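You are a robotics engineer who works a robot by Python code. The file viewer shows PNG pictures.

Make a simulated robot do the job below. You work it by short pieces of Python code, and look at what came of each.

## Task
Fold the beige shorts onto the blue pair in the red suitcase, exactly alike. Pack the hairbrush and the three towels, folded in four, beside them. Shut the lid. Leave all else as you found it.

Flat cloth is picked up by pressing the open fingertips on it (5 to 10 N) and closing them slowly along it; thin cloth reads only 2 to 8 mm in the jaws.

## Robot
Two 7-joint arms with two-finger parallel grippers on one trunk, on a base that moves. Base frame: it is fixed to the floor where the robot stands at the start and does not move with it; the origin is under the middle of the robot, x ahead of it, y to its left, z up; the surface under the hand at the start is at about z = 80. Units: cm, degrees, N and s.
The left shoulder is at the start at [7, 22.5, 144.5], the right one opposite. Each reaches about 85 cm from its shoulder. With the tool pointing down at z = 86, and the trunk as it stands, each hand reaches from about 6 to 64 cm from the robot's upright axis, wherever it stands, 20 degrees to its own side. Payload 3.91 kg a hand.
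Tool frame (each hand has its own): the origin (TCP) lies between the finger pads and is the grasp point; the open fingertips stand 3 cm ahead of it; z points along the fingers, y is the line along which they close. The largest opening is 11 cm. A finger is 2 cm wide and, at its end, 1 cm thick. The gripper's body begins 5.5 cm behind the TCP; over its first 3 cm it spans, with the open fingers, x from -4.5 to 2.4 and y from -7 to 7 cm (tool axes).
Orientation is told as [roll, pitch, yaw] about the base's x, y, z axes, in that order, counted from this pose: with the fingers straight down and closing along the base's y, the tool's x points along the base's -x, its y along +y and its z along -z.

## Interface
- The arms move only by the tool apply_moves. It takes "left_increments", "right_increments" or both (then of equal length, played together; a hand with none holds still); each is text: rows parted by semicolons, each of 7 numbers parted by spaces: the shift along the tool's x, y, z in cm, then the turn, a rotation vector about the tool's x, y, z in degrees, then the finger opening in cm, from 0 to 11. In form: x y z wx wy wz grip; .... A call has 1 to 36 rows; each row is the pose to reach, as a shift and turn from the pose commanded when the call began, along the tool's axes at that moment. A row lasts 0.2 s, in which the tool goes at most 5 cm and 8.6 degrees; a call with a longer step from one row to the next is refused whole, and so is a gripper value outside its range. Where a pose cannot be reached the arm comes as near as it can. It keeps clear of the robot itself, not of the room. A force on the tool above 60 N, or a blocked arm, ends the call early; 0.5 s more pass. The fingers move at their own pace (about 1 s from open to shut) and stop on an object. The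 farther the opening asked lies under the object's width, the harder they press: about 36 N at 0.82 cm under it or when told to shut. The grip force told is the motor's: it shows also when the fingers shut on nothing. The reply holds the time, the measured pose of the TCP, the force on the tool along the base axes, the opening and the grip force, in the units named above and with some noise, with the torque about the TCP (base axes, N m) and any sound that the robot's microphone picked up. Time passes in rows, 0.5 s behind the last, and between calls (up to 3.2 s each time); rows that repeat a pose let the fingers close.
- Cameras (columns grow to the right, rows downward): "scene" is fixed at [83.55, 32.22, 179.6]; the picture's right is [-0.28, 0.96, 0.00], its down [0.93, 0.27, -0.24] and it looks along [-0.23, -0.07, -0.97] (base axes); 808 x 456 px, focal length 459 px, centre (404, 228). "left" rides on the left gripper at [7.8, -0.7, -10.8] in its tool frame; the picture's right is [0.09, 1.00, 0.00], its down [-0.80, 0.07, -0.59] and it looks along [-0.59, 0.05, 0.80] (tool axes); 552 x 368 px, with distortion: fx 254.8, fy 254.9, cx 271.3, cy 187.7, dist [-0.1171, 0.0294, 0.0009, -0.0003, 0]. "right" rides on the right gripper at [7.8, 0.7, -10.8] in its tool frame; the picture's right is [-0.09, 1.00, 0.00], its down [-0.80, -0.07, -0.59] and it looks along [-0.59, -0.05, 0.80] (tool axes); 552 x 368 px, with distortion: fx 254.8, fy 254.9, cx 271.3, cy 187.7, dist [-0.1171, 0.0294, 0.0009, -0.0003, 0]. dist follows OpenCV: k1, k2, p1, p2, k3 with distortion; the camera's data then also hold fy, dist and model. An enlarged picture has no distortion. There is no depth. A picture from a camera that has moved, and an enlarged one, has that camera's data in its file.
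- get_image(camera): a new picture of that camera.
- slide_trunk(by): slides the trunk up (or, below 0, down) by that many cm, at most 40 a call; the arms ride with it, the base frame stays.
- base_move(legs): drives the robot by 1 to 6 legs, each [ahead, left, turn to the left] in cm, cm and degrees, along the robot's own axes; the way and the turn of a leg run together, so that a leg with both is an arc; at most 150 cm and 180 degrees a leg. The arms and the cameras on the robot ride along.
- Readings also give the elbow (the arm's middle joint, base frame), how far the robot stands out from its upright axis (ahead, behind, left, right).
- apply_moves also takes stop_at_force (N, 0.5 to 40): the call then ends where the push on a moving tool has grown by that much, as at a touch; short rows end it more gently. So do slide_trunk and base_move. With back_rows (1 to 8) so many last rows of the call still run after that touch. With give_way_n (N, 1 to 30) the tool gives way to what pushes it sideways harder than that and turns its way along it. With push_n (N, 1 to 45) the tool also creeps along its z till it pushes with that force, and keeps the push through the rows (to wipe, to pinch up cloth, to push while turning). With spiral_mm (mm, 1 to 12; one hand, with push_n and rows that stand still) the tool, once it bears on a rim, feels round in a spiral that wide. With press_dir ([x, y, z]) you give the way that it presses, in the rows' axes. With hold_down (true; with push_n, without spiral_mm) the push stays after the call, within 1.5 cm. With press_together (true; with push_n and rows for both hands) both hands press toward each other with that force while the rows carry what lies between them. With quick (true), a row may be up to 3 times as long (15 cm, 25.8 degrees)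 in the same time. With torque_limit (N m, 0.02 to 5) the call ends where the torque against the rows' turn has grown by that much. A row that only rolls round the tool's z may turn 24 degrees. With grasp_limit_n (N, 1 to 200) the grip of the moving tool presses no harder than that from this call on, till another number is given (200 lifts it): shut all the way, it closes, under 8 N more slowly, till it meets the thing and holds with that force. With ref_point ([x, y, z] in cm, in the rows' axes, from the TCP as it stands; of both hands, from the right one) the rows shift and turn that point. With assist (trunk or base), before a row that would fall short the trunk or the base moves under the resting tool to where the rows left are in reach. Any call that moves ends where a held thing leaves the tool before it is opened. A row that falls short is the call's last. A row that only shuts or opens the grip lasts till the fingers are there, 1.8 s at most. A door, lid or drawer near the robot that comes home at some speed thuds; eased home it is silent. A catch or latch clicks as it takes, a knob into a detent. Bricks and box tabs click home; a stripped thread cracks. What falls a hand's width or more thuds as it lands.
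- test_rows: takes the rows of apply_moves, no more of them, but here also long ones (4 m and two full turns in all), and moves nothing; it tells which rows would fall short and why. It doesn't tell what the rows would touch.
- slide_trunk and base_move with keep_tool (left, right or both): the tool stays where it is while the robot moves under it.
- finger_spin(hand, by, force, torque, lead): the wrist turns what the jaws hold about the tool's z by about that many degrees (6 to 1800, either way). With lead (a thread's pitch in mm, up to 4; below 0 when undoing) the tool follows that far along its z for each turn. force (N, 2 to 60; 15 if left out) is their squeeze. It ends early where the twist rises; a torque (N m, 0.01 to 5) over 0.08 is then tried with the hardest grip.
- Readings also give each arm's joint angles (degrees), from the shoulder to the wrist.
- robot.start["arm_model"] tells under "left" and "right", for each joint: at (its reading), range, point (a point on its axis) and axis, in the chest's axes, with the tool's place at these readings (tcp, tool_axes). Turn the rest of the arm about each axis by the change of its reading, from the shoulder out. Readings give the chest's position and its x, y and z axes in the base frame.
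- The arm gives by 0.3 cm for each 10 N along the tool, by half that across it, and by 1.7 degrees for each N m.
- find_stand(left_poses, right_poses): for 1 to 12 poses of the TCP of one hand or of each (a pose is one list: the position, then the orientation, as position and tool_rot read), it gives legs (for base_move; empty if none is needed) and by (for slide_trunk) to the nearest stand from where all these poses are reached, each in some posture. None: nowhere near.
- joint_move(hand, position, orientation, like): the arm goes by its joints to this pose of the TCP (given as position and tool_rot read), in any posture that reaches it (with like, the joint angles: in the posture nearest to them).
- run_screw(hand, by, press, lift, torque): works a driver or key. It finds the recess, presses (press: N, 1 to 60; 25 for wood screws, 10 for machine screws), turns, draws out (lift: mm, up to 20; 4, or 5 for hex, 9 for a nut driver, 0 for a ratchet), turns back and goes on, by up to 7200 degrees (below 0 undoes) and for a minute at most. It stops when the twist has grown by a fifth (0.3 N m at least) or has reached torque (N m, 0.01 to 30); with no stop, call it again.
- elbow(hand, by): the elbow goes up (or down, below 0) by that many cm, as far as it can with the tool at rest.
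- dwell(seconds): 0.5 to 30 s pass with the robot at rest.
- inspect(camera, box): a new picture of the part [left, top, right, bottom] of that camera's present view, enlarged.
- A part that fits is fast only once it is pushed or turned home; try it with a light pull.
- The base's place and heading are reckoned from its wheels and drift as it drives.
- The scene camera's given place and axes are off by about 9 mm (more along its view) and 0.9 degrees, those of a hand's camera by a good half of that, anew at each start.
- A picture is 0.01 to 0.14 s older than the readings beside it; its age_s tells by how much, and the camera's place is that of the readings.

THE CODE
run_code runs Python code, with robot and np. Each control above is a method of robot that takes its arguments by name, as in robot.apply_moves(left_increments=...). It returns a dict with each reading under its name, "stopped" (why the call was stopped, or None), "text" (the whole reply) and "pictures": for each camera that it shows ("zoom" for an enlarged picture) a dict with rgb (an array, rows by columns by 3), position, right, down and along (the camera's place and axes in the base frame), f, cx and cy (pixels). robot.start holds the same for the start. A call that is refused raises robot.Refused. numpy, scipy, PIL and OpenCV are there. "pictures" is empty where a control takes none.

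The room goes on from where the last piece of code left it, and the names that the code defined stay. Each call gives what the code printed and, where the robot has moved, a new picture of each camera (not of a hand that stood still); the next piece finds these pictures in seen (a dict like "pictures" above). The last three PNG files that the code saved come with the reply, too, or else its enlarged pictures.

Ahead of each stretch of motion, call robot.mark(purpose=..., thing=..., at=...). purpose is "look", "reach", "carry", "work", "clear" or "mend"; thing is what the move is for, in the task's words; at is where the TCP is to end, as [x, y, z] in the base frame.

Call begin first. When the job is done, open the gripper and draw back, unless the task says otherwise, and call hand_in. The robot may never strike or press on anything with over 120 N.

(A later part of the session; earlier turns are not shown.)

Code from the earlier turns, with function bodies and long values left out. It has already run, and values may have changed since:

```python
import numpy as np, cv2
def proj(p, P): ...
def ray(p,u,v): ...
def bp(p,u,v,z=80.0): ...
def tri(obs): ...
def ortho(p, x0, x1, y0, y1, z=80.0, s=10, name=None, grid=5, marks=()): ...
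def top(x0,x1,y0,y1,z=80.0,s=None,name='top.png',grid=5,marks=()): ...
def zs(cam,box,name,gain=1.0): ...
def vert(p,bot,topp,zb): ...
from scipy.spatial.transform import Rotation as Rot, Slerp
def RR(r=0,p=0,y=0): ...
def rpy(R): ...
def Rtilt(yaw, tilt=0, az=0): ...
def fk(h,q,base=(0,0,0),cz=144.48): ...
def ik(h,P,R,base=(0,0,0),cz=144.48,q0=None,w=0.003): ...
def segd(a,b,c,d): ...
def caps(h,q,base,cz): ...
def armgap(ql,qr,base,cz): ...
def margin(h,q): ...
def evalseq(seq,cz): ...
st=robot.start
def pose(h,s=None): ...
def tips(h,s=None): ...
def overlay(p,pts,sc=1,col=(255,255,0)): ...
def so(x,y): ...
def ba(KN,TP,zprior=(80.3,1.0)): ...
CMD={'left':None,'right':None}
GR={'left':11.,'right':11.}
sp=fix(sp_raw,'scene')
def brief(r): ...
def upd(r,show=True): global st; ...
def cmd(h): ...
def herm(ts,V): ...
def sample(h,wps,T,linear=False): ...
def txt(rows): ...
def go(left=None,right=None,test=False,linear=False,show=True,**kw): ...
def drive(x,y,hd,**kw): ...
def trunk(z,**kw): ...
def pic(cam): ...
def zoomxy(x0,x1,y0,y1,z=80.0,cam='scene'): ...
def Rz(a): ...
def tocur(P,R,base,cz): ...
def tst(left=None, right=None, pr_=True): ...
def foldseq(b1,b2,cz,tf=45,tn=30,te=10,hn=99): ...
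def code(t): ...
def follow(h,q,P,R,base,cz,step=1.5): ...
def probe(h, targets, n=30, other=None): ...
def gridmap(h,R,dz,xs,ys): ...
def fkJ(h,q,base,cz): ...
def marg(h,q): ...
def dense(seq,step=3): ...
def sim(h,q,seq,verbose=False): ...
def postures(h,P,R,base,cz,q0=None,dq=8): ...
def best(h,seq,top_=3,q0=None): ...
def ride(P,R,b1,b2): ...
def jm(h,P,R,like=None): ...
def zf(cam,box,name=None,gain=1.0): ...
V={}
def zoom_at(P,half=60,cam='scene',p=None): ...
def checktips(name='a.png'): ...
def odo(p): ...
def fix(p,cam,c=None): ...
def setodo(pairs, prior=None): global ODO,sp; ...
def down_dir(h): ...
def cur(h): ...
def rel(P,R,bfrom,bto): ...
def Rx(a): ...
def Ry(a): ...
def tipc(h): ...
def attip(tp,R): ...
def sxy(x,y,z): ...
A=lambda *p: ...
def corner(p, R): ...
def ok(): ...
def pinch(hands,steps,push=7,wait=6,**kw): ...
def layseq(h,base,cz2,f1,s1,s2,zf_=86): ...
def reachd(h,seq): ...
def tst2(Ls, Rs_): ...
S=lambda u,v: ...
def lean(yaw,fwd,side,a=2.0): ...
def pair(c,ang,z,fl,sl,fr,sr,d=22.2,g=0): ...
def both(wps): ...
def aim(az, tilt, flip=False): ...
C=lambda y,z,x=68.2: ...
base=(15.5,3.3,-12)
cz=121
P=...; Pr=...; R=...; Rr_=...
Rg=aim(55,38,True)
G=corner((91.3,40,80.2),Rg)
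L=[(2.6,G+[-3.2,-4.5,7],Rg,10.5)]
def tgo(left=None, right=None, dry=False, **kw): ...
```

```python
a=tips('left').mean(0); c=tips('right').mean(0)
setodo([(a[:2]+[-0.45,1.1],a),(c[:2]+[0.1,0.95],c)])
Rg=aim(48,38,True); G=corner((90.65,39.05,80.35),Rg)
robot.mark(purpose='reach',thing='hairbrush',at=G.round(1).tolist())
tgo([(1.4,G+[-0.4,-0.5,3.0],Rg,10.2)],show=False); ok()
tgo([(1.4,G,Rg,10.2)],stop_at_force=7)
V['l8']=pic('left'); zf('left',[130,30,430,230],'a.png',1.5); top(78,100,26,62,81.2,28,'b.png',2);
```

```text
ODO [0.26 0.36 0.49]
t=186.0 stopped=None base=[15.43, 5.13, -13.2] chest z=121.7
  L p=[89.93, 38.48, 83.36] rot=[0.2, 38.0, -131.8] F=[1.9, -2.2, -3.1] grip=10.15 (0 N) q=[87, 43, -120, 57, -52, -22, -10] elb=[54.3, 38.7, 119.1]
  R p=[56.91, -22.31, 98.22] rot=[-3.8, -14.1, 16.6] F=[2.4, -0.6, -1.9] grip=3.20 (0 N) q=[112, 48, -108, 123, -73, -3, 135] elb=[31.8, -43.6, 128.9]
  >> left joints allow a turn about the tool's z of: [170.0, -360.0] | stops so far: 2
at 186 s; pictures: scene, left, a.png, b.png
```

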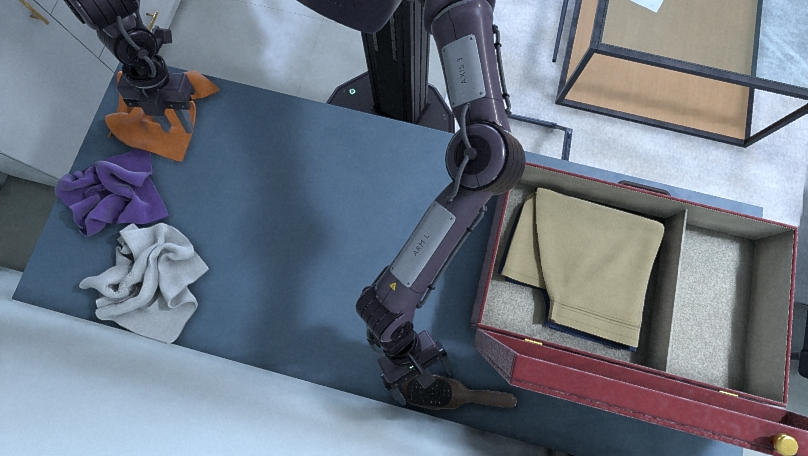

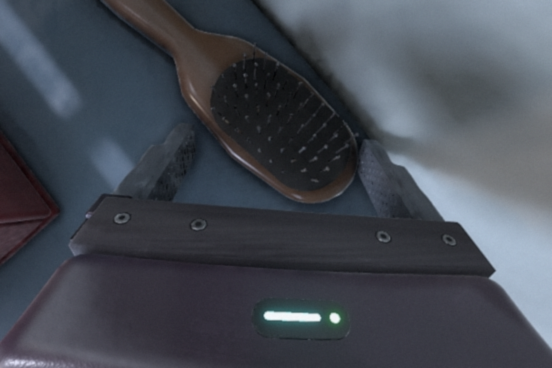

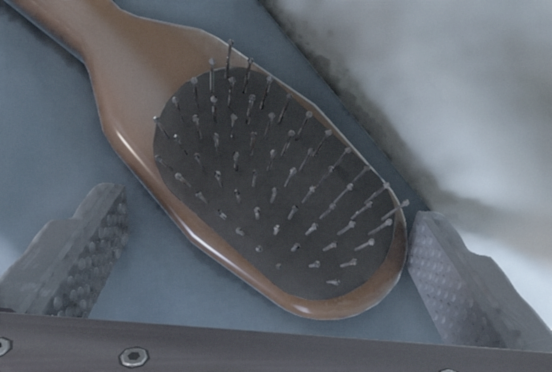

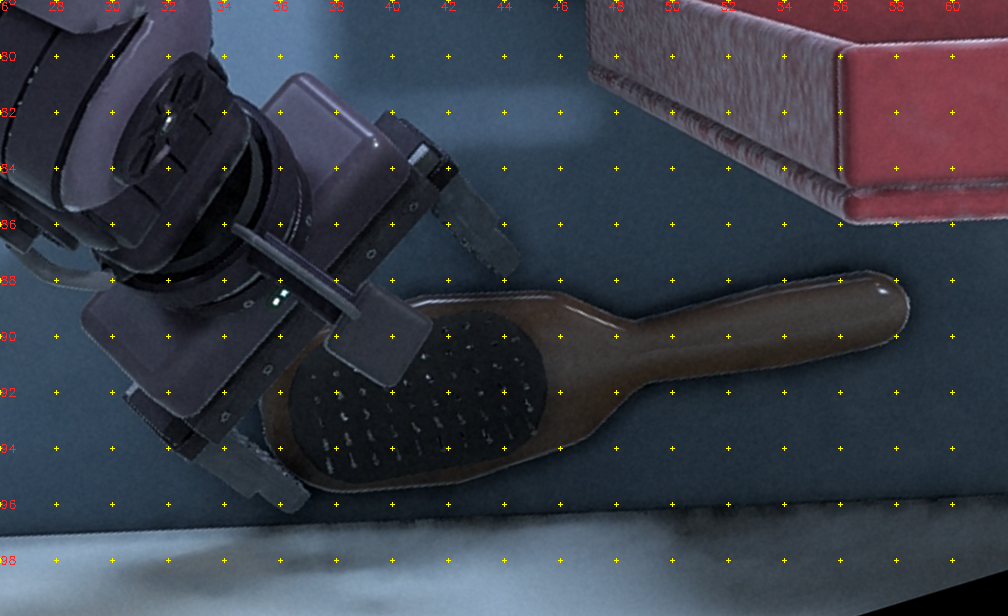

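```python
def grip(h,w,**kw):
    r=robot.apply_moves(**{h+'_increments':'0 0 0 0 0 0 %g'%w},**kw); GR[h]=w; return upd(r)
grip('left',0,grasp_limit_n=15)
zf('left',[130,30,430,230],'a.png',1.5); top(78,100,26,62,81.2,28,'b.png',2);
```

```text
t=189.1 stopped=None base=[15.43, 5.13, -13.2] chest z=121.7
  L p=[89.89, 38.46, 83.65] rot=[-0.3, 38.1, -132.1] F=[-0.1, -2.2, 2.8] grip=6.23 (13 N) q=[86, 43, -120, 56, -53, -22, -11] elb=[54.4, 38.6, 119.1]
  R p=[56.87, -22.33, 98.23] rot=[-3.8, -14.1, 16.6] F=[2.1, -0.3, -1.2] grip=3.20 (0 N) q=[112, 48, -108, 123, -73, -3, 135] elb=[32.0, -43.5, 129.0]
  >> left joints allow a turn about the tool's z of: [170.0, -360.0] | stops so far: 2
at 189 s; pictures: scene, left, a.png, b.png
```

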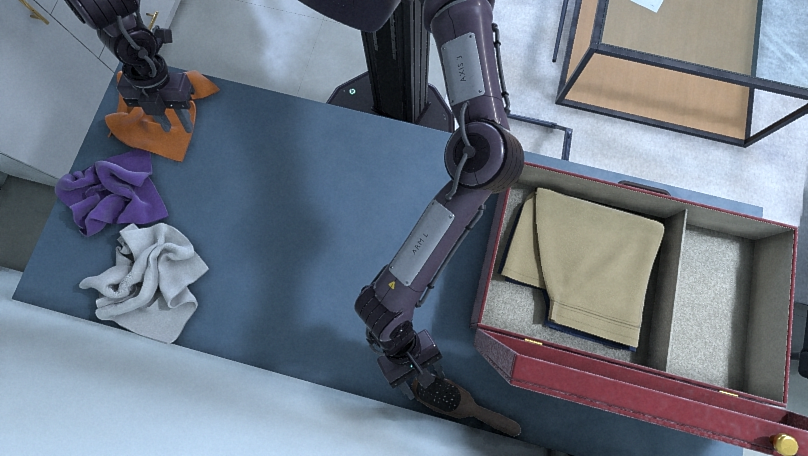

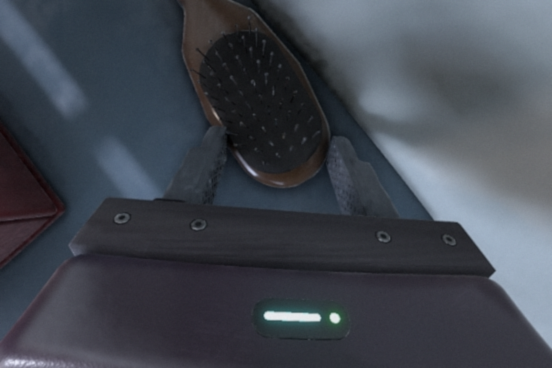

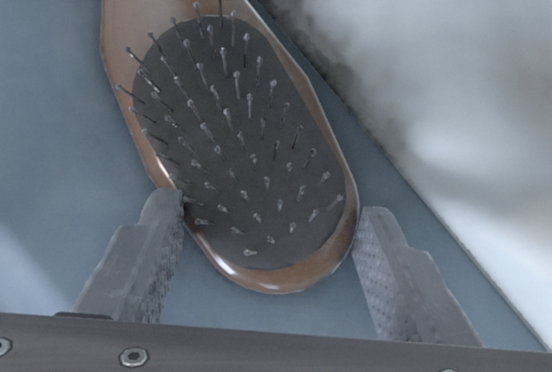

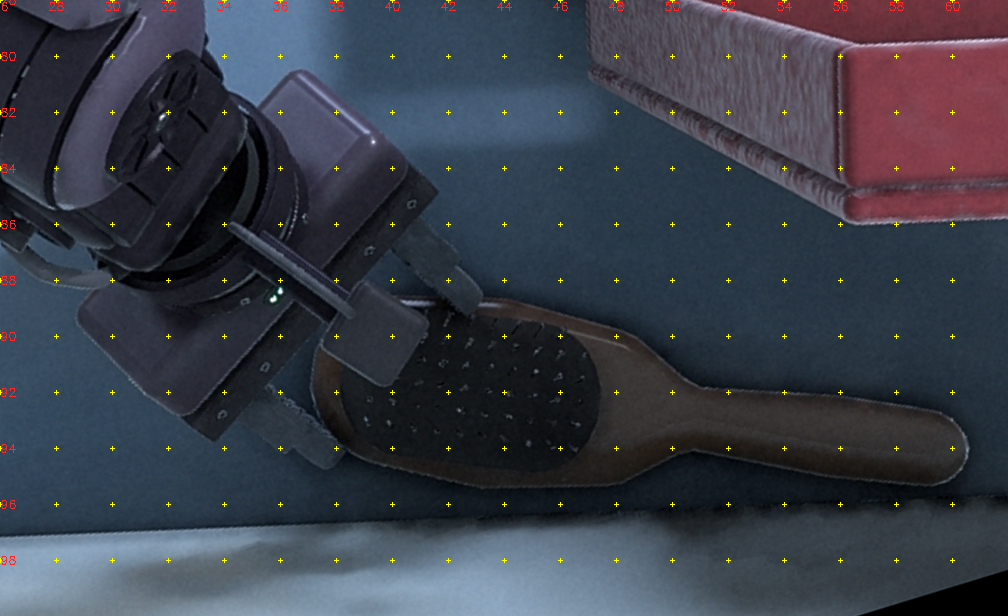

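```python
P,R=pose('left'); CMD['left']=None
robot.mark(purpose='carry',thing='hairbrush',at=[77,21,83.7])
Rn=Rz(8)@R
tgo([(1.0,P+[-1.5,-3.5,0.1],R,0),(3.2,P+[-13,-17,0.1],Rn,0)])
zf('left',[130,0,430,230],'a.png',1.5); top(66,100,10,56,81.2,22,'b.png',2);
```

```text
t=191.6 stopped=stopped in row 8 (left hand): the held thing left the tool; the commanded pose is now the measured one base=[15.43, 5.13, -13.2] chest z=121.5
  L p=[86.27, 31.98, 83.52] rot=[0.2, 37.8, -130.7] F=[0.0, -2.1, -1.7] grip=3.31 (0 N) q=[88, 42, -119, 68, -62, -28, 3] elb=[54.8, 37.9, 119.7]
  R p=[56.96, -22.28, 98.21] rot=[-3.8, -14.1, 16.6] F=[0.4, -1.4, -1.2] grip=3.20 (0 N) q=[112, 48, -108, 123, -74, -2, 135] elb=[31.8, -43.6, 128.9]
  >> left joints allow a turn about the tool's z of: [190.0, -360.0] | stops so far: 2 | stopped in row 8 (left hand): the held thing left the tool; the commanded pose is now the measured one
at 193 s; pictures: scene, left, a.png, b.png
```

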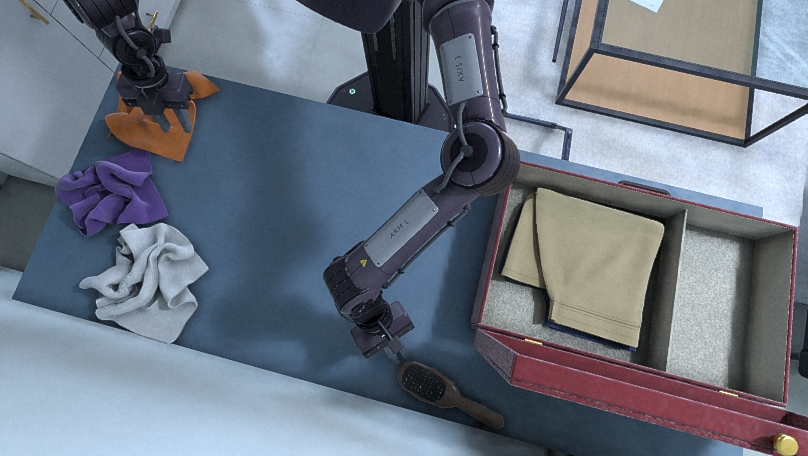

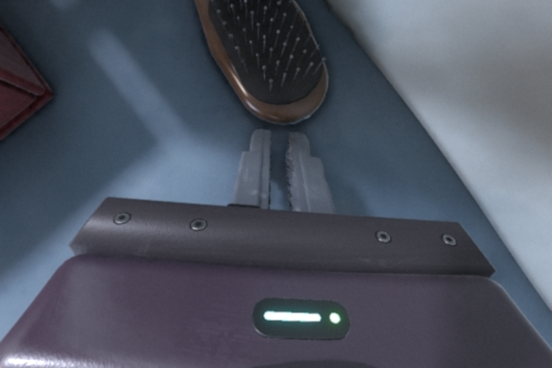

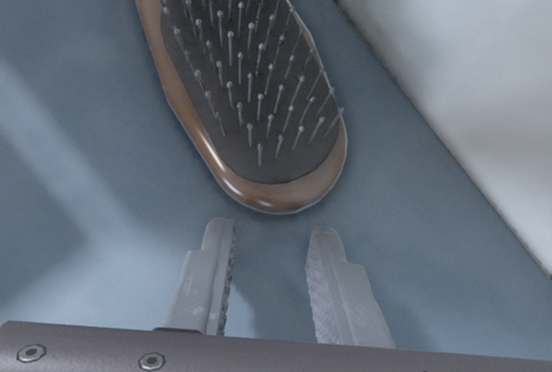

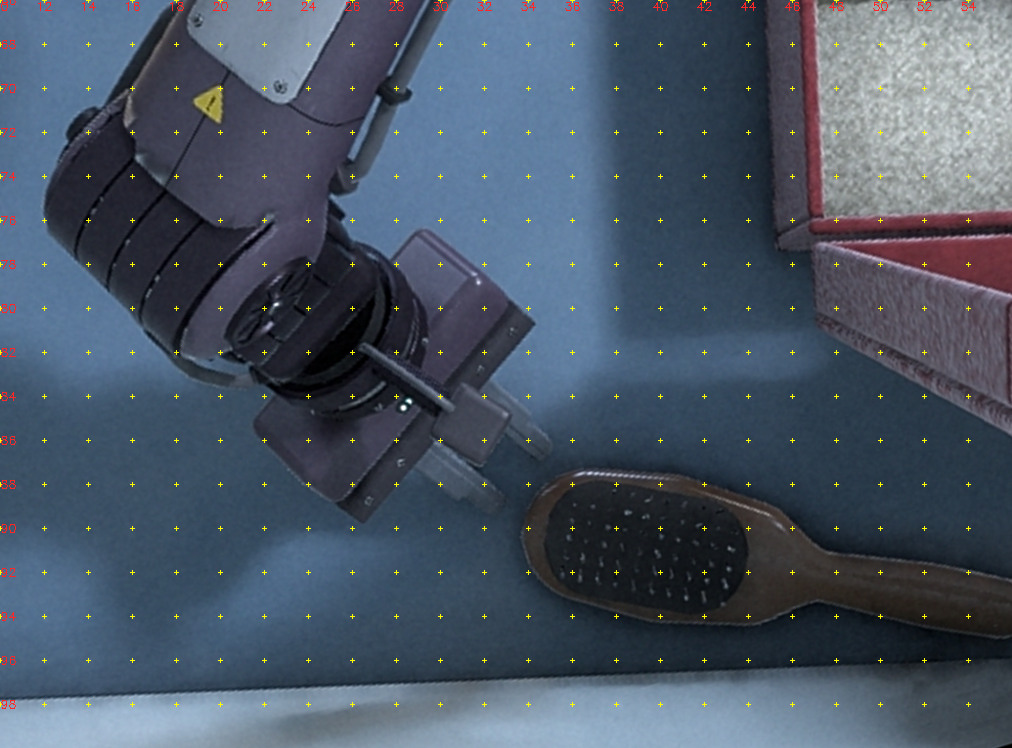

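```python
robot.mark(purpose='mend',thing='hairbrush',at=[90.7,40.3,83.3])
GR['left']=3.3
Rg=aim(76,35,True); G=corner((90.85,40.2,80.0),Rg)
tgo([(0.8,(86.8,31.5,87),aim(55,37,True),8.6),(2.0,G+[-0.3,-1.0,4.8],Rg,8.6)]); ok()
V['l8']=pic('left'); ortho(V['l8'],80,100,28,58,80.8,30,'a.png',2,marks=list(tips('left')));
```

```text
t=195.9 stopped=None base=[15.43, 5.13, -13.2] chest z=121.5
  L p=[90.31, 38.34, 87.81] rot=[-1.3, 34.6, -104.3] F=[1.9, 0.0, -1.4] grip=8.60 (0 N) q=[76, 28, -70, 19, -71, -49, -19] elb=[56.4, 31.1, 115.5]
  R p=[56.83, -22.57, 98.21] rot=[-3.8, -14.2, 16.6] F=[1.0, -0.1, -2.1] grip=3.20 (0 N) q=[112, 49, -108, 123, -74, -3, 134] elb=[31.5, -43.8, 128.8]
  >> left joints allow a turn about the tool's z of: [140.0, -200.0] | stops so far: 2
at 196 s; pictures: scene, left, a.png
```

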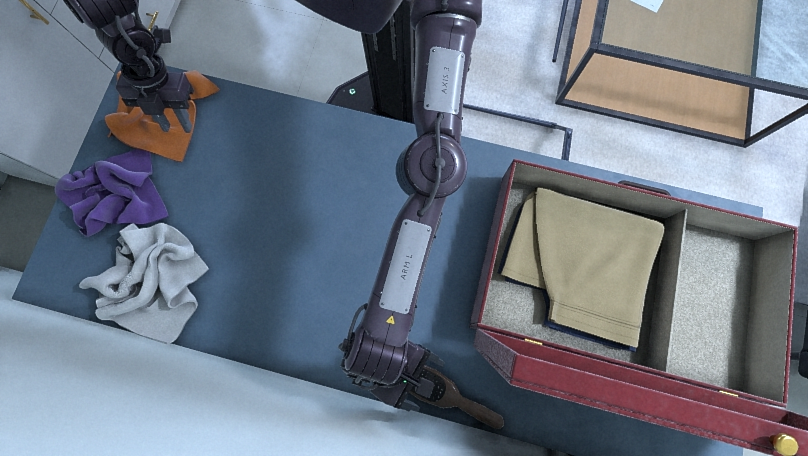

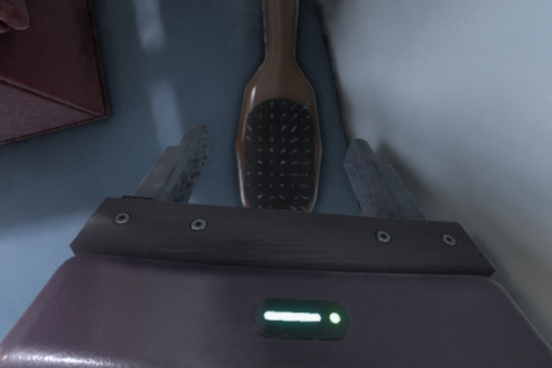

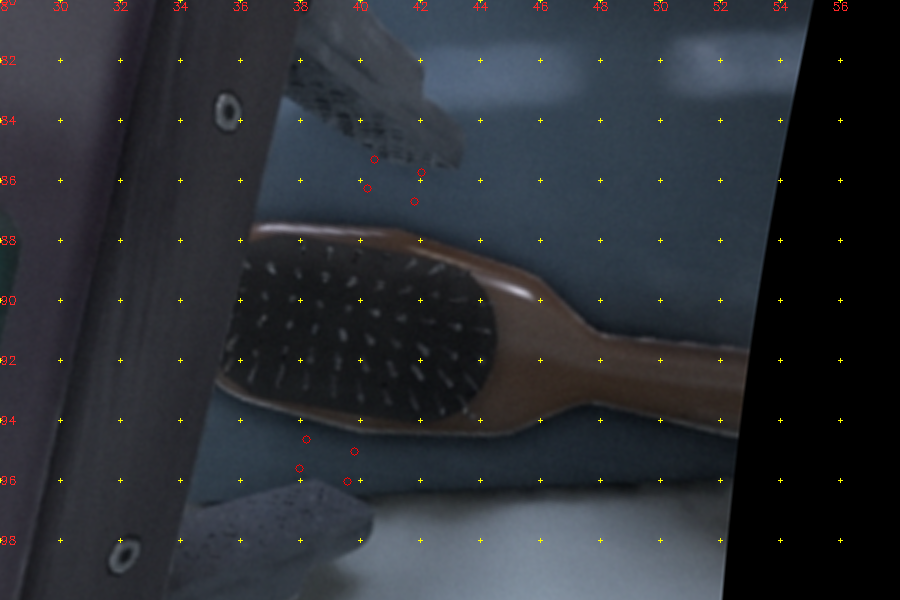

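```python
Rg=aim(76,37,True)
tgo([(0.8,corner((90.8,40.1,84.3),Rg),Rg,8.2)],show=False); ok()
r=robot.slide_trunk(by=-4.8,stop_at_force=6); CMD['left']=CMD['right']=None; upd(r)
print(tips('left').round(2))
```

```text
t=201.4 stopped=the force on the tool changed by as much as was asked; the commanded pose is now the measured one base=[15.43, 5.13, -13.3] chest z=117.1
  L p=[90.47, 39.0, 83.02] rot=[0.1, 37.1, -103.4] F=[2.5, -2.5, 2.3] grip=8.24 (0 N) q=[72, 31, -60, 24, -67, -59, -23] elb=[55.7, 32.8, 109.4]
  R p=[56.83, -22.77, 93.47] rot=[-3.8, -14.1, 16.6] F=[0.3, -1.6, -1.2] grip=3.20 (0 N) q=[112, 49, -109, 123, -73, -3, 134] elb=[31.5, -43.8, 124.3]
  >> stops so far: 2 | stopped: the force on the tool changed by as much as was asked; the commanded pose is now the measured one
[[86.7  40.94 80.02]
 [87.07 42.49 81.22]
 [86.1  42.73 81.22]
 [85.73 41.18 80.02]
 [94.72 39.02 80.03]
 [95.09 40.58 81.24]
 [96.06 40.34 81.24]
 [95.69 38.79 80.03]]
at 201 s; pictures: scene, right, left
```

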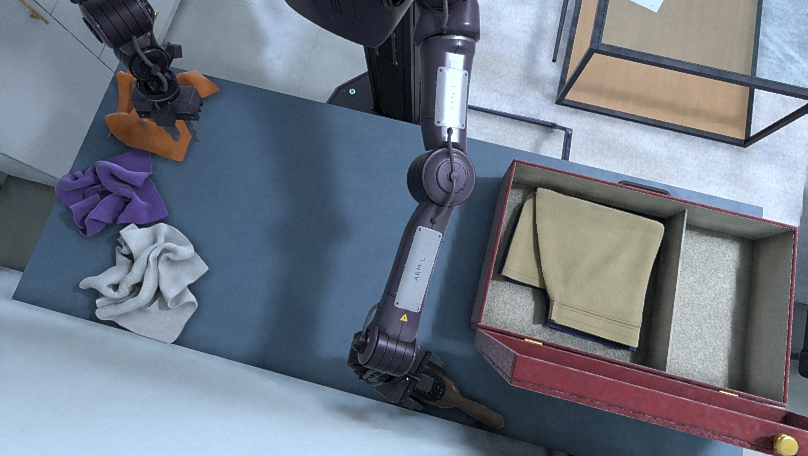

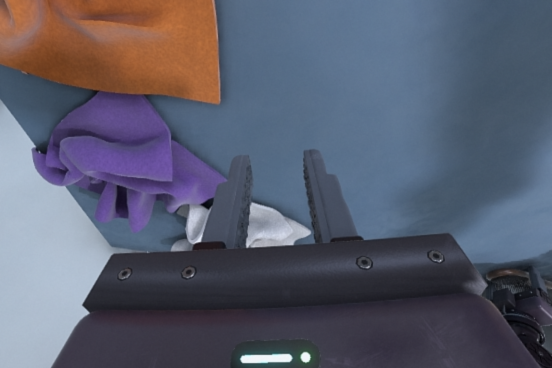

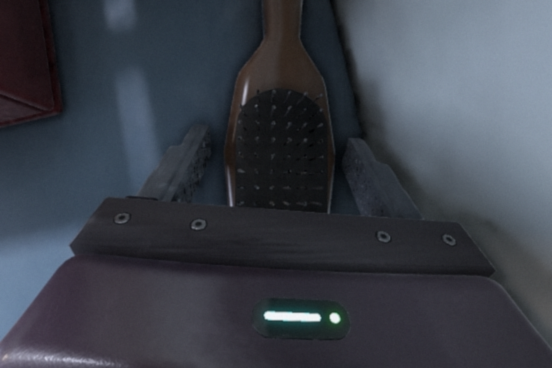

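```python
grip('left',0,grasp_limit_n=28); ok()
P,R=pose('left'); CMD['left']=None
robot.mark(purpose='carry',thing='hairbrush',at=[82,22,87])
tgo([(1.0,P+[-1.5,-1.5,1.5],R,0),(2.0,P+[-4,-7,3],R,0)]); ok()
zf('left',[130,0,430,230],'a.png',1.5); zf('right',[430,200,552,330],'b.png',1.5);
```

```text
t=202.8 stopped=None base=[15.43, 5.13, -13.2] chest z=117.1
  L p=[90.34, 39.09, 83.03] rot=[0.1, 37.1, -103.6] F=[1.3, -1.9, 2.1] grip=6.70 (25 N) q=[71, 31, -60, 25, -67, -59, -22] elb=[55.6, 33.0, 109.4]
  R p=[56.82, -22.76, 93.48] rot=[-3.8, -14.1, 16.6] F=[0.8, -1.4, -2.2] grip=3.20 (0 N) q=[112, 49, -109, 123, -73, -3, 134] elb=[31.5, -43.8, 124.3]
  >> left joints allow a turn about the tool's z of: [140.0, -320.0] | stops so far: 2
t=205.3 stopped=None base=[15.43, 5.13, -13.2] chest z=117.2
  L p=[86.48, 32.07, 85.79] rot=[0.6, 37.6, -103.1] F=[1.0, -0.3, -2.7] grip=6.70 (25 N) q=[53, 24, -13, 46, -85, -101, -15] elb=[52.91, 31.4, 102.2]
  R p=[56.83, -22.78, 93.47] rot=[-3.8, -14.1, 16.6] F=[2.0, -0.8, -2.8] grip=3.20 (0 N) q=[112, 49, -109, 123, -73, -3, 134] elb=[31.5, -43.8, 124.3]
  >> left joints allow a turn about the tool's z of: [160.0, 0.0] | stops so far: 2
at 205 s; pictures: scene, left, a.png, b.png
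```

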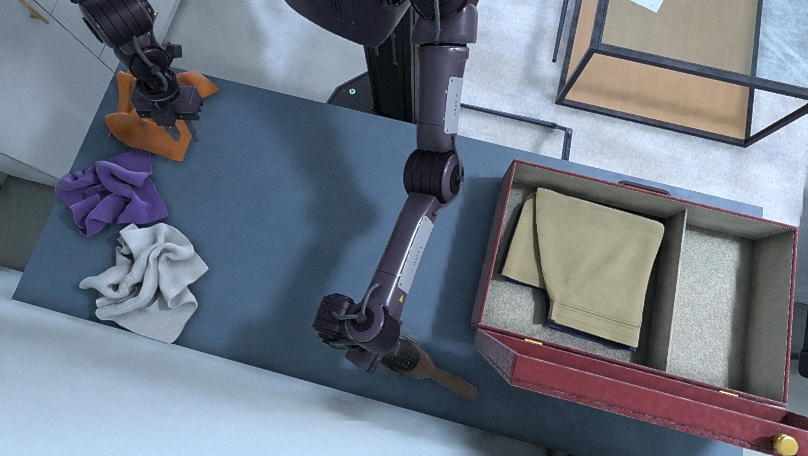

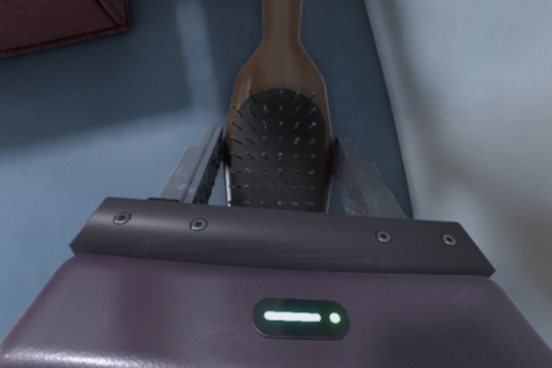

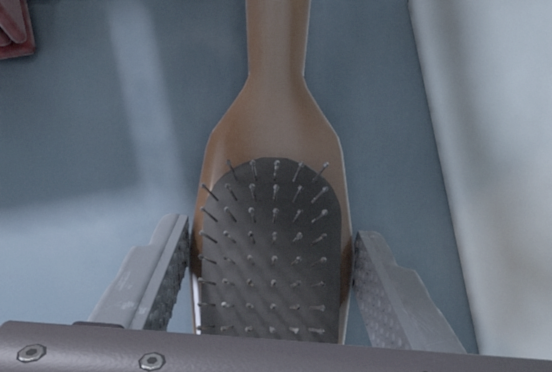

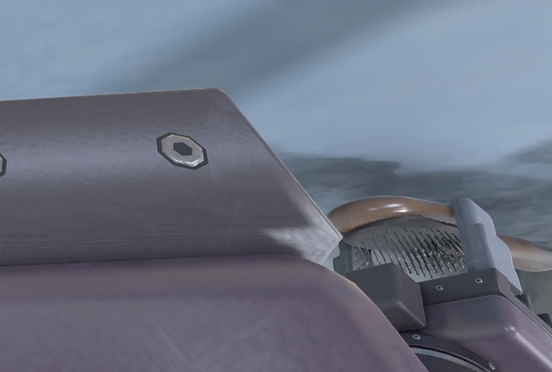

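```python
zc=zf('scene',[620,170,808,420]); ortho(zc,36,80,78,112,80.6,20,'a.png',2)
def chestbase(): c=st['chest position']; return (c[0]-0.55,c[1]-0.12,st['robot x, y, heading'][2])
cb=chestbase(); c2=135.5
Rp=aim(51,30,True); PL=corner((62.0,88.0,83.4),Rp); print(PL)
for via in ([((76,22,100),aim(80,38,True)),((64,30,100),aim(85,38,True)),((60,60,101),aim(70,35,True))],[((74,20,99),aim(70,38,True)),((60,28,100),aim(70,38,True)),((58,60,101),aim(60,35,True))]):
    Ls=[(p,r,cb,c2) for p,r in via]+[(PL+[0,0,c2-117],Rp,cb,c2)]
    tst2(Ls,[((68,-22,117),Rtilt(16,35,0),cb,c2)]*len(Ls))
print(reachd('left',[0,0]+Ls))
```

```text
[61.60102686 87.5073092  86.49807621]
left hand would fall short: row 2 (row 2: joint 6 at its end (1 is at the shoulder); short by 10.0 cm and 3.0 degrees; another posture of the arm reaches the last pose)
every row is in reach
[48.2041553  34.26902073 40.64425174 64.32122829]
at 205 s; pictures: scene, a.png
```

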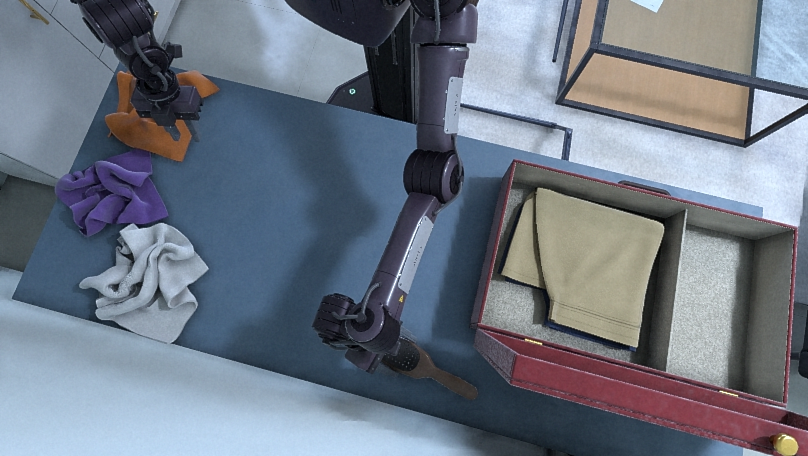

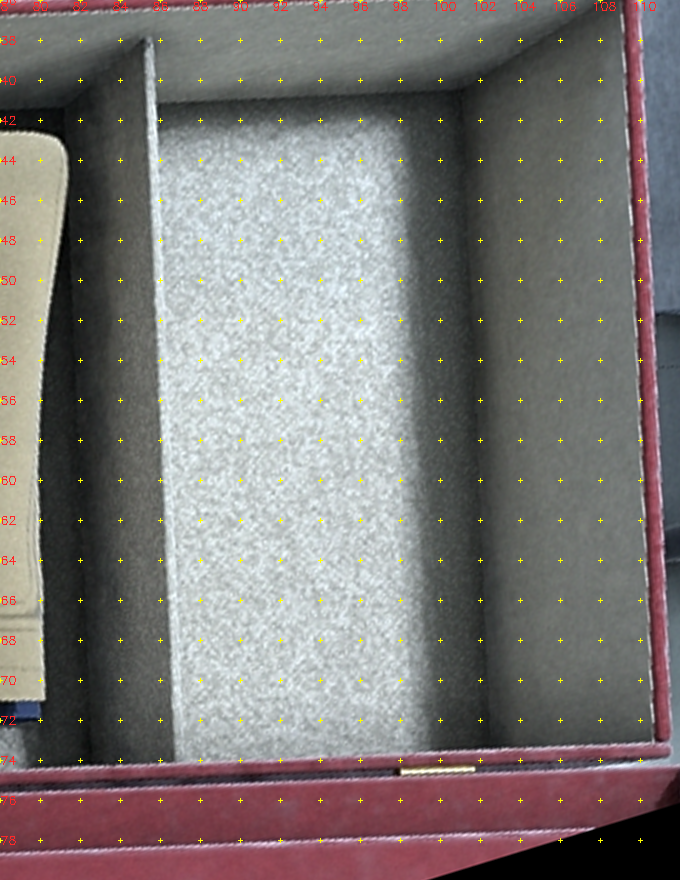

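```python
robot.mark(purpose='carry',thing='hairbrush',at=PL.round(1).tolist())
trunk(135.5); ok()
L=[(1.5,(74,20,99.5),aim(70,38,True),0),(2.8,(60.5,28,100),aim(70,38,True),0),(4.6,(58,60,101.5),aim(60,35,True),0),(6.8,PL+[-0.4,-0.5,18.5],Rp,0)]
Rr=[(3.0,(66,-22,117),Rtilt(16,35,0),3.2)]
tgo(L,Rr); ok()
V['l10']=pic('left'); ortho(V['l10'],45,80,76,108,80.6,25,'a.png',2); ortho(V['l10'],45,80,76,108,90.9,25,'b.png',2);
```

```text
t=208.2 stopped=None base=[15.43, 5.13, -13.2] chest z=135.4
  L p=[86.52, 32.08, 104.02] rot=[0.7, 37.4, -103.5] F=[0.2, -0.8, -3.1] grip=6.70 (25 N) q=[52, 24, -11, 48, -86, -102, -16] elb=[52.6, 31.5, 119.8]
  R p=[56.85, -22.82, 111.73] rot=[-3.9, -14.2, 16.7] F=[1.3, -1.2, -1.6] grip=3.20 (0 N) q=[112, 49, -108, 124, -73, -3, 134] elb=[31.5, -43.8, 142.5]
  >> stops so far: 2
Traceback (most recent call last):
  File "code94", line 6, in <module>
    tgo(L,Rr); ok()
    ~~~^^^^^^
  File "code86", line 18, in tgo
    if 'every row' not in t: raise RuntimeError(t)
                             ^^^^^^^^^^^^^^^^^^^^^
RuntimeError: left hand would fall short: row 11, 12, 13 (row 11: joint 6 at its end (1 is at the shoulder); short by 2.8 cm and 0.0 degrees; another posture of the arm reaches the last pose; with assist the robot looks for a place from which the rows are in reach)
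at 208 s; pictures: scene, right, left
```

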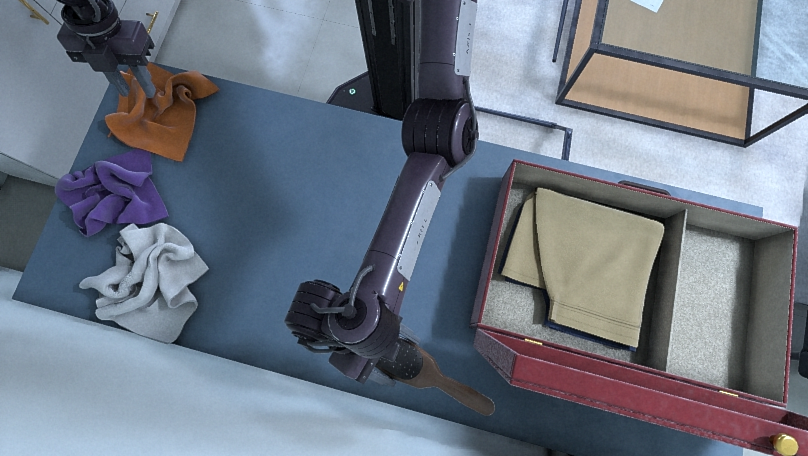

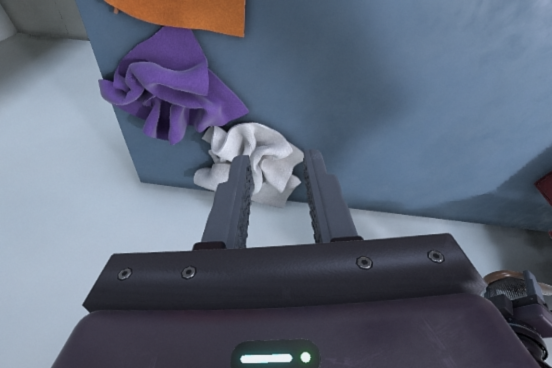

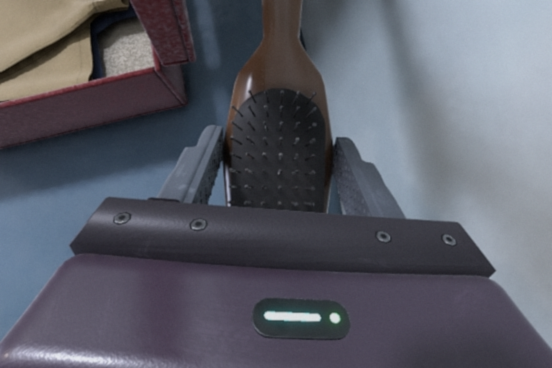

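```python
L=[(1.5,(74,20,98),aim(62,38,True),0),(2.8,(59.5,27,97.5),aim(56,39,True),0),(4.6,(57,60,100),aim(55,37,True),0),(6.8,PL+[-0.4,-0.5,18.5],Rp,0)]
tgo(L,Rr); ok()
V['l10']=pic('left'); ortho(V['l10'],45,80,76,108,80.6,25,'a.png',2); ortho(V['l10'],45,80,76,108,90.9,25,'b.png',2);
```

```text
t=216.9 stopped=None base=[15.43, 5.13, -13.2] chest z=135.5
  L p=[60.83, 86.98, 104.97] rot=[0.0, 30.1, -128.7] F=[1.1, -2.5, -3.0] grip=6.70 (24 N) q=[-2, 68, 60, 25, -48, -43, -136] elb=[34.7, 52.8, 125.6]
  R p=[65.98, -21.95, 117.11] rot=[-10.9, -33.5, 19.2] F=[1.8, 0.6, -3.4] grip=3.20 (0 N) q=[112, 47, -106, 118, -64, -17, 130] elb=[32.1, -43.3, 143.1]
  >> left joints allow a turn about the tool's z of: [100.0, -360.0] | right joints allow a turn about the tool's z of: [50.0, -310.0] | stops so far: 2
at 217 s; pictures: scene, right, left, a.png, b.png
```

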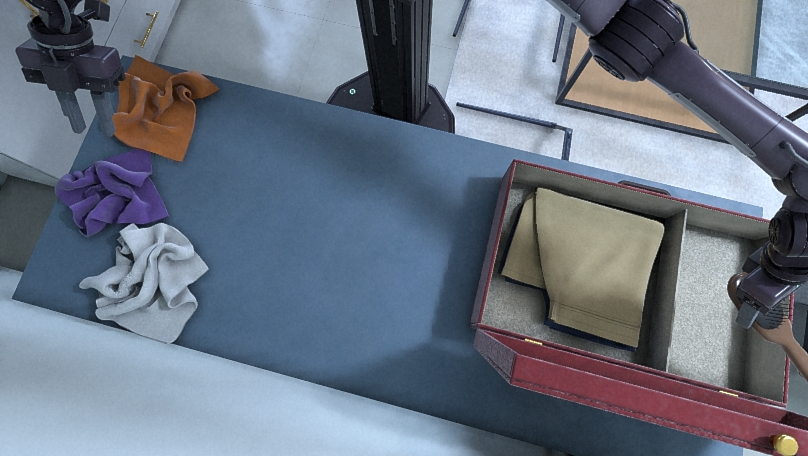

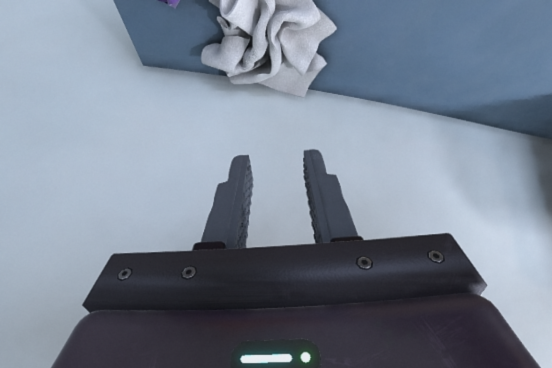

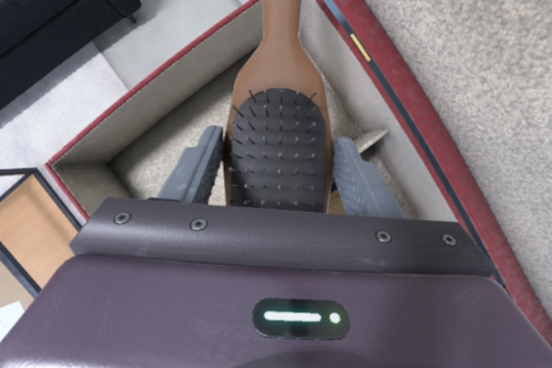

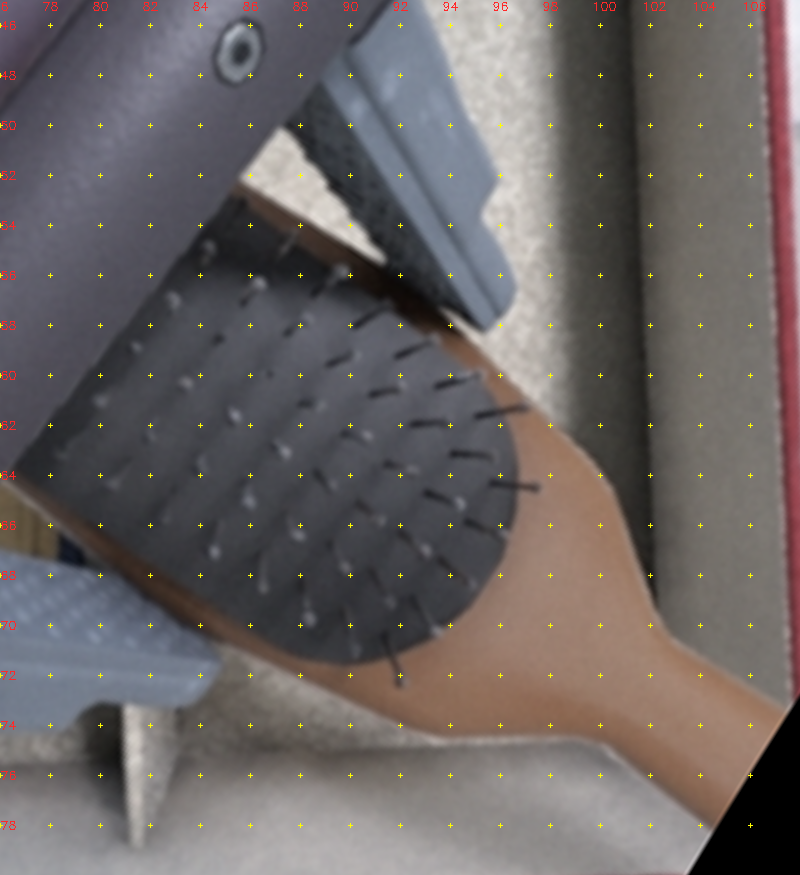

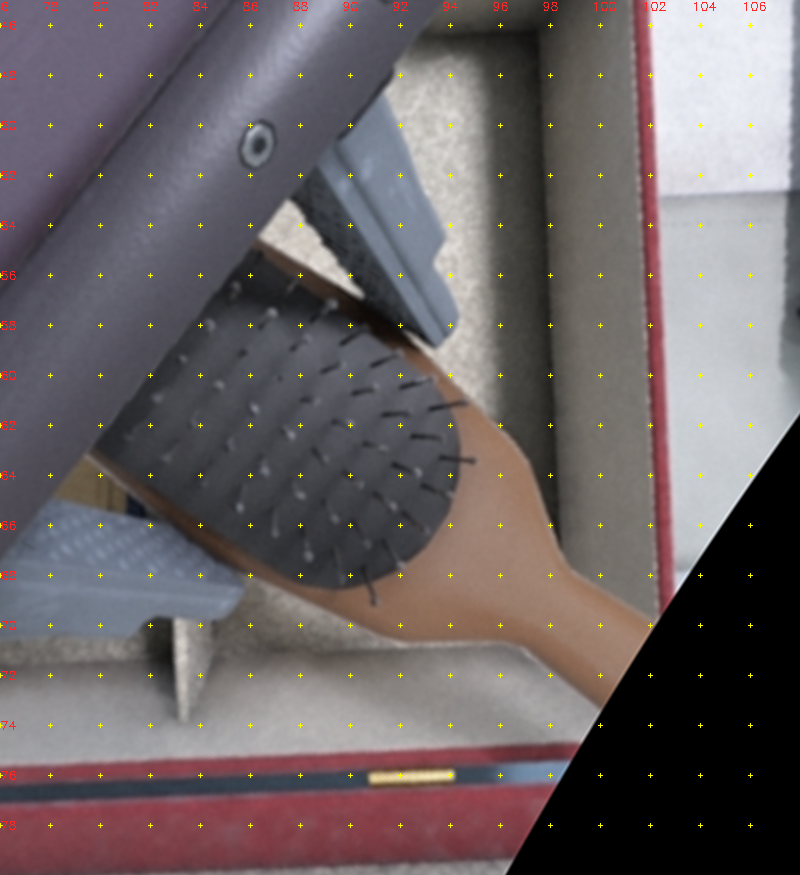

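```python
p=V['l10']; print(tips('left').mean(0), corner((0,0,0),cmd('left')[1]))
for n,uv,z in (('vertexL',(223,150),102.6),('vertexR',(335,160),102.6),('neckL',(264,33),101.7),('neckR',(300,36),101.7),('hL',(262,1),101.4),('hR',(301,1),101.4)): print(n,bp(p,*uv,z).round(2))
print('head tip',bp(sp,728,283,103.2).round(1))
```

```text
[ 61.77069772  88.15418269 102.37454574] [-0.39897314 -0.4926908   3.09807621]
vertexL [ 58.91  90.01 102.6 ]
vertexR [ 64.27  85.7  102.6 ]
neckL [ 65.12  94.81 101.7 ]
neckR [ 66.94  93.42 101.7 ]
hL [ 66.27  96.77 101.4 ]
hR [ 68.42  95.42 101.4 ]
head tip [ 58.9  82.1 103.2]
at 217 s; pictures: none, as the robot has not moved
```

```python
Rp=aim(44,31,True); PL=attip((62.4,89.3,84.1),Rp); print(PL)
robot.mark(purpose='carry',thing='hairbrush',at=PL.round(1).tolist())
tgo([(1.0,PL+[0,0,21.5],Rp,0)],show=False); ok()
trunk(st['chest position'][2]-17.5); ok()
V['l10']=pic('left'); top(50,80,76,112,86,25,'a.png',2);
```

```text
[61.28853784 88.22667347 86.6715019 ]
t=221.1 stopped=None base=[15.43, 5.13, -13.2] chest z=118.0
  L p=[60.86, 88.14, 90.62] rot=[0.0, 31.0, -135.6] F=[1.8, -0.9, -2.3] grip=6.70 (25 N) q=[4, 74, 61, 17, -49, -43, -148] elb=[35.7, 53.4, 111.1]
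  R p=[65.97, -21.88, 99.62] rot=[-10.8, -33.5, 19.1] F=[0.7, 0.1, -1.6] grip=3.20 (0 N) q=[113, 47, -107, 118, -64, -17, 129] elb=[32.1, -43.3, 125.8]
  >> stops so far: 2
at 221 s; pictures: scene, right, left, a.png
```

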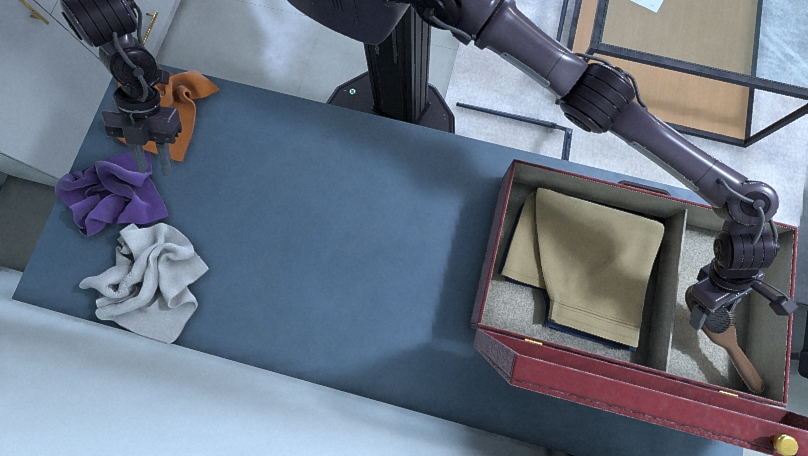

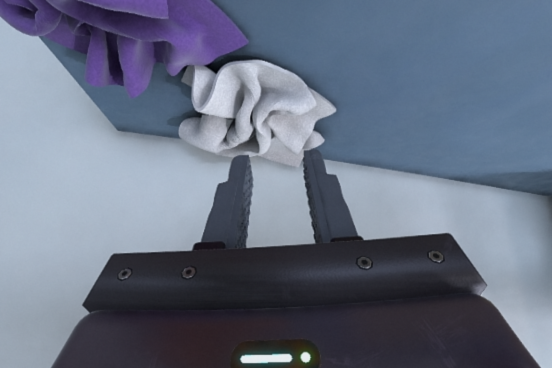

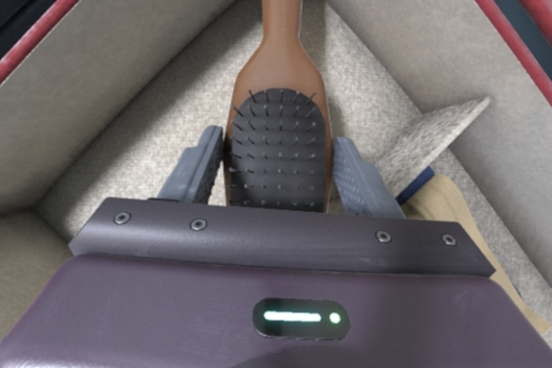

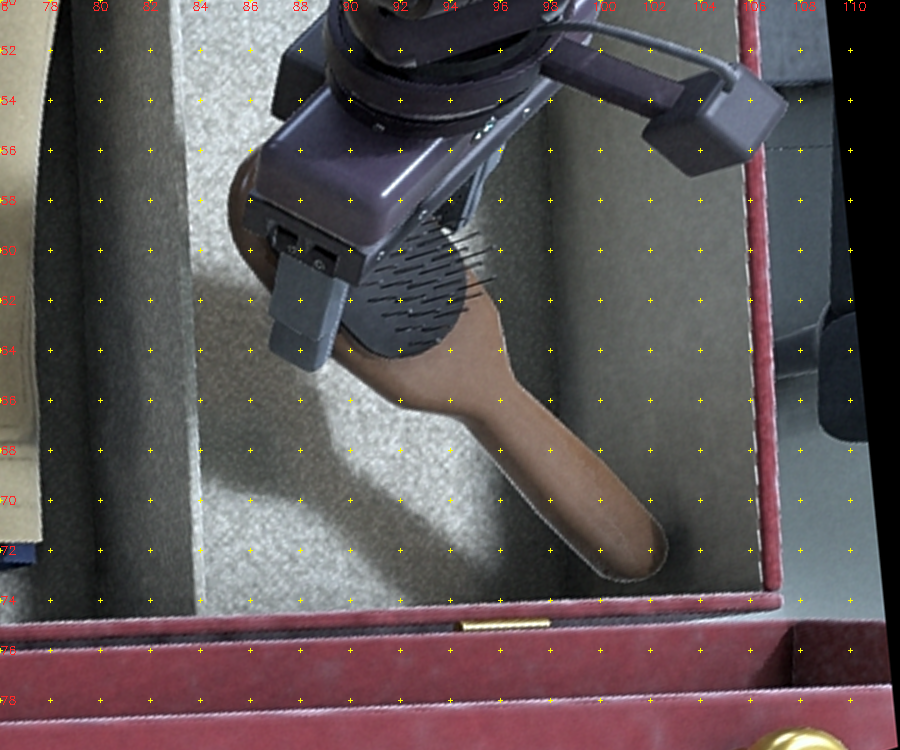

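```python
r=robot.slide_trunk(by=-5.0,stop_at_force=5); CMD['left']=CMD['right']=None; upd(r); print(tips('left').round(1))
top(50,80,76,112,83,25,'a.png',2); zf('left',[150,0,450,220],'b.png',1.2);
```

```text
t=224.8 stopped=None base=[15.43, 5.13, -13.2] chest z=113.0
  L p=[60.9, 88.1, 85.62] rot=[-0.1, 31.1, -135.6] F=[-0.5, -2.0, -0.6] grip=6.70 (24 N) q=[3, 73, 60, 17, -49, -42, -147] elb=[35.7, 53.4, 106.0]
  R p=[66.02, -21.86, 94.62] rot=[-10.8, -33.5, 19.1] F=[1.4, -0.9, -2.3] grip=3.20 (0 N) q=[113, 47, -107, 117, -64, -17, 129] elb=[32.2, -43.2, 120.7]
  >> stops so far: 2
[[59.  91.  82.5]
 [60.3 92.2 83.6]
 [59.6 92.9 83.6]
 [58.3 91.7 82.5]
 [63.7 86.2 82.5]
 [65.  87.4 83.6]
 [65.7 86.7 83.6]
 [64.4 85.5 82.5]]
at 225 s; pictures: scene, right, left, a.png, b.png
```

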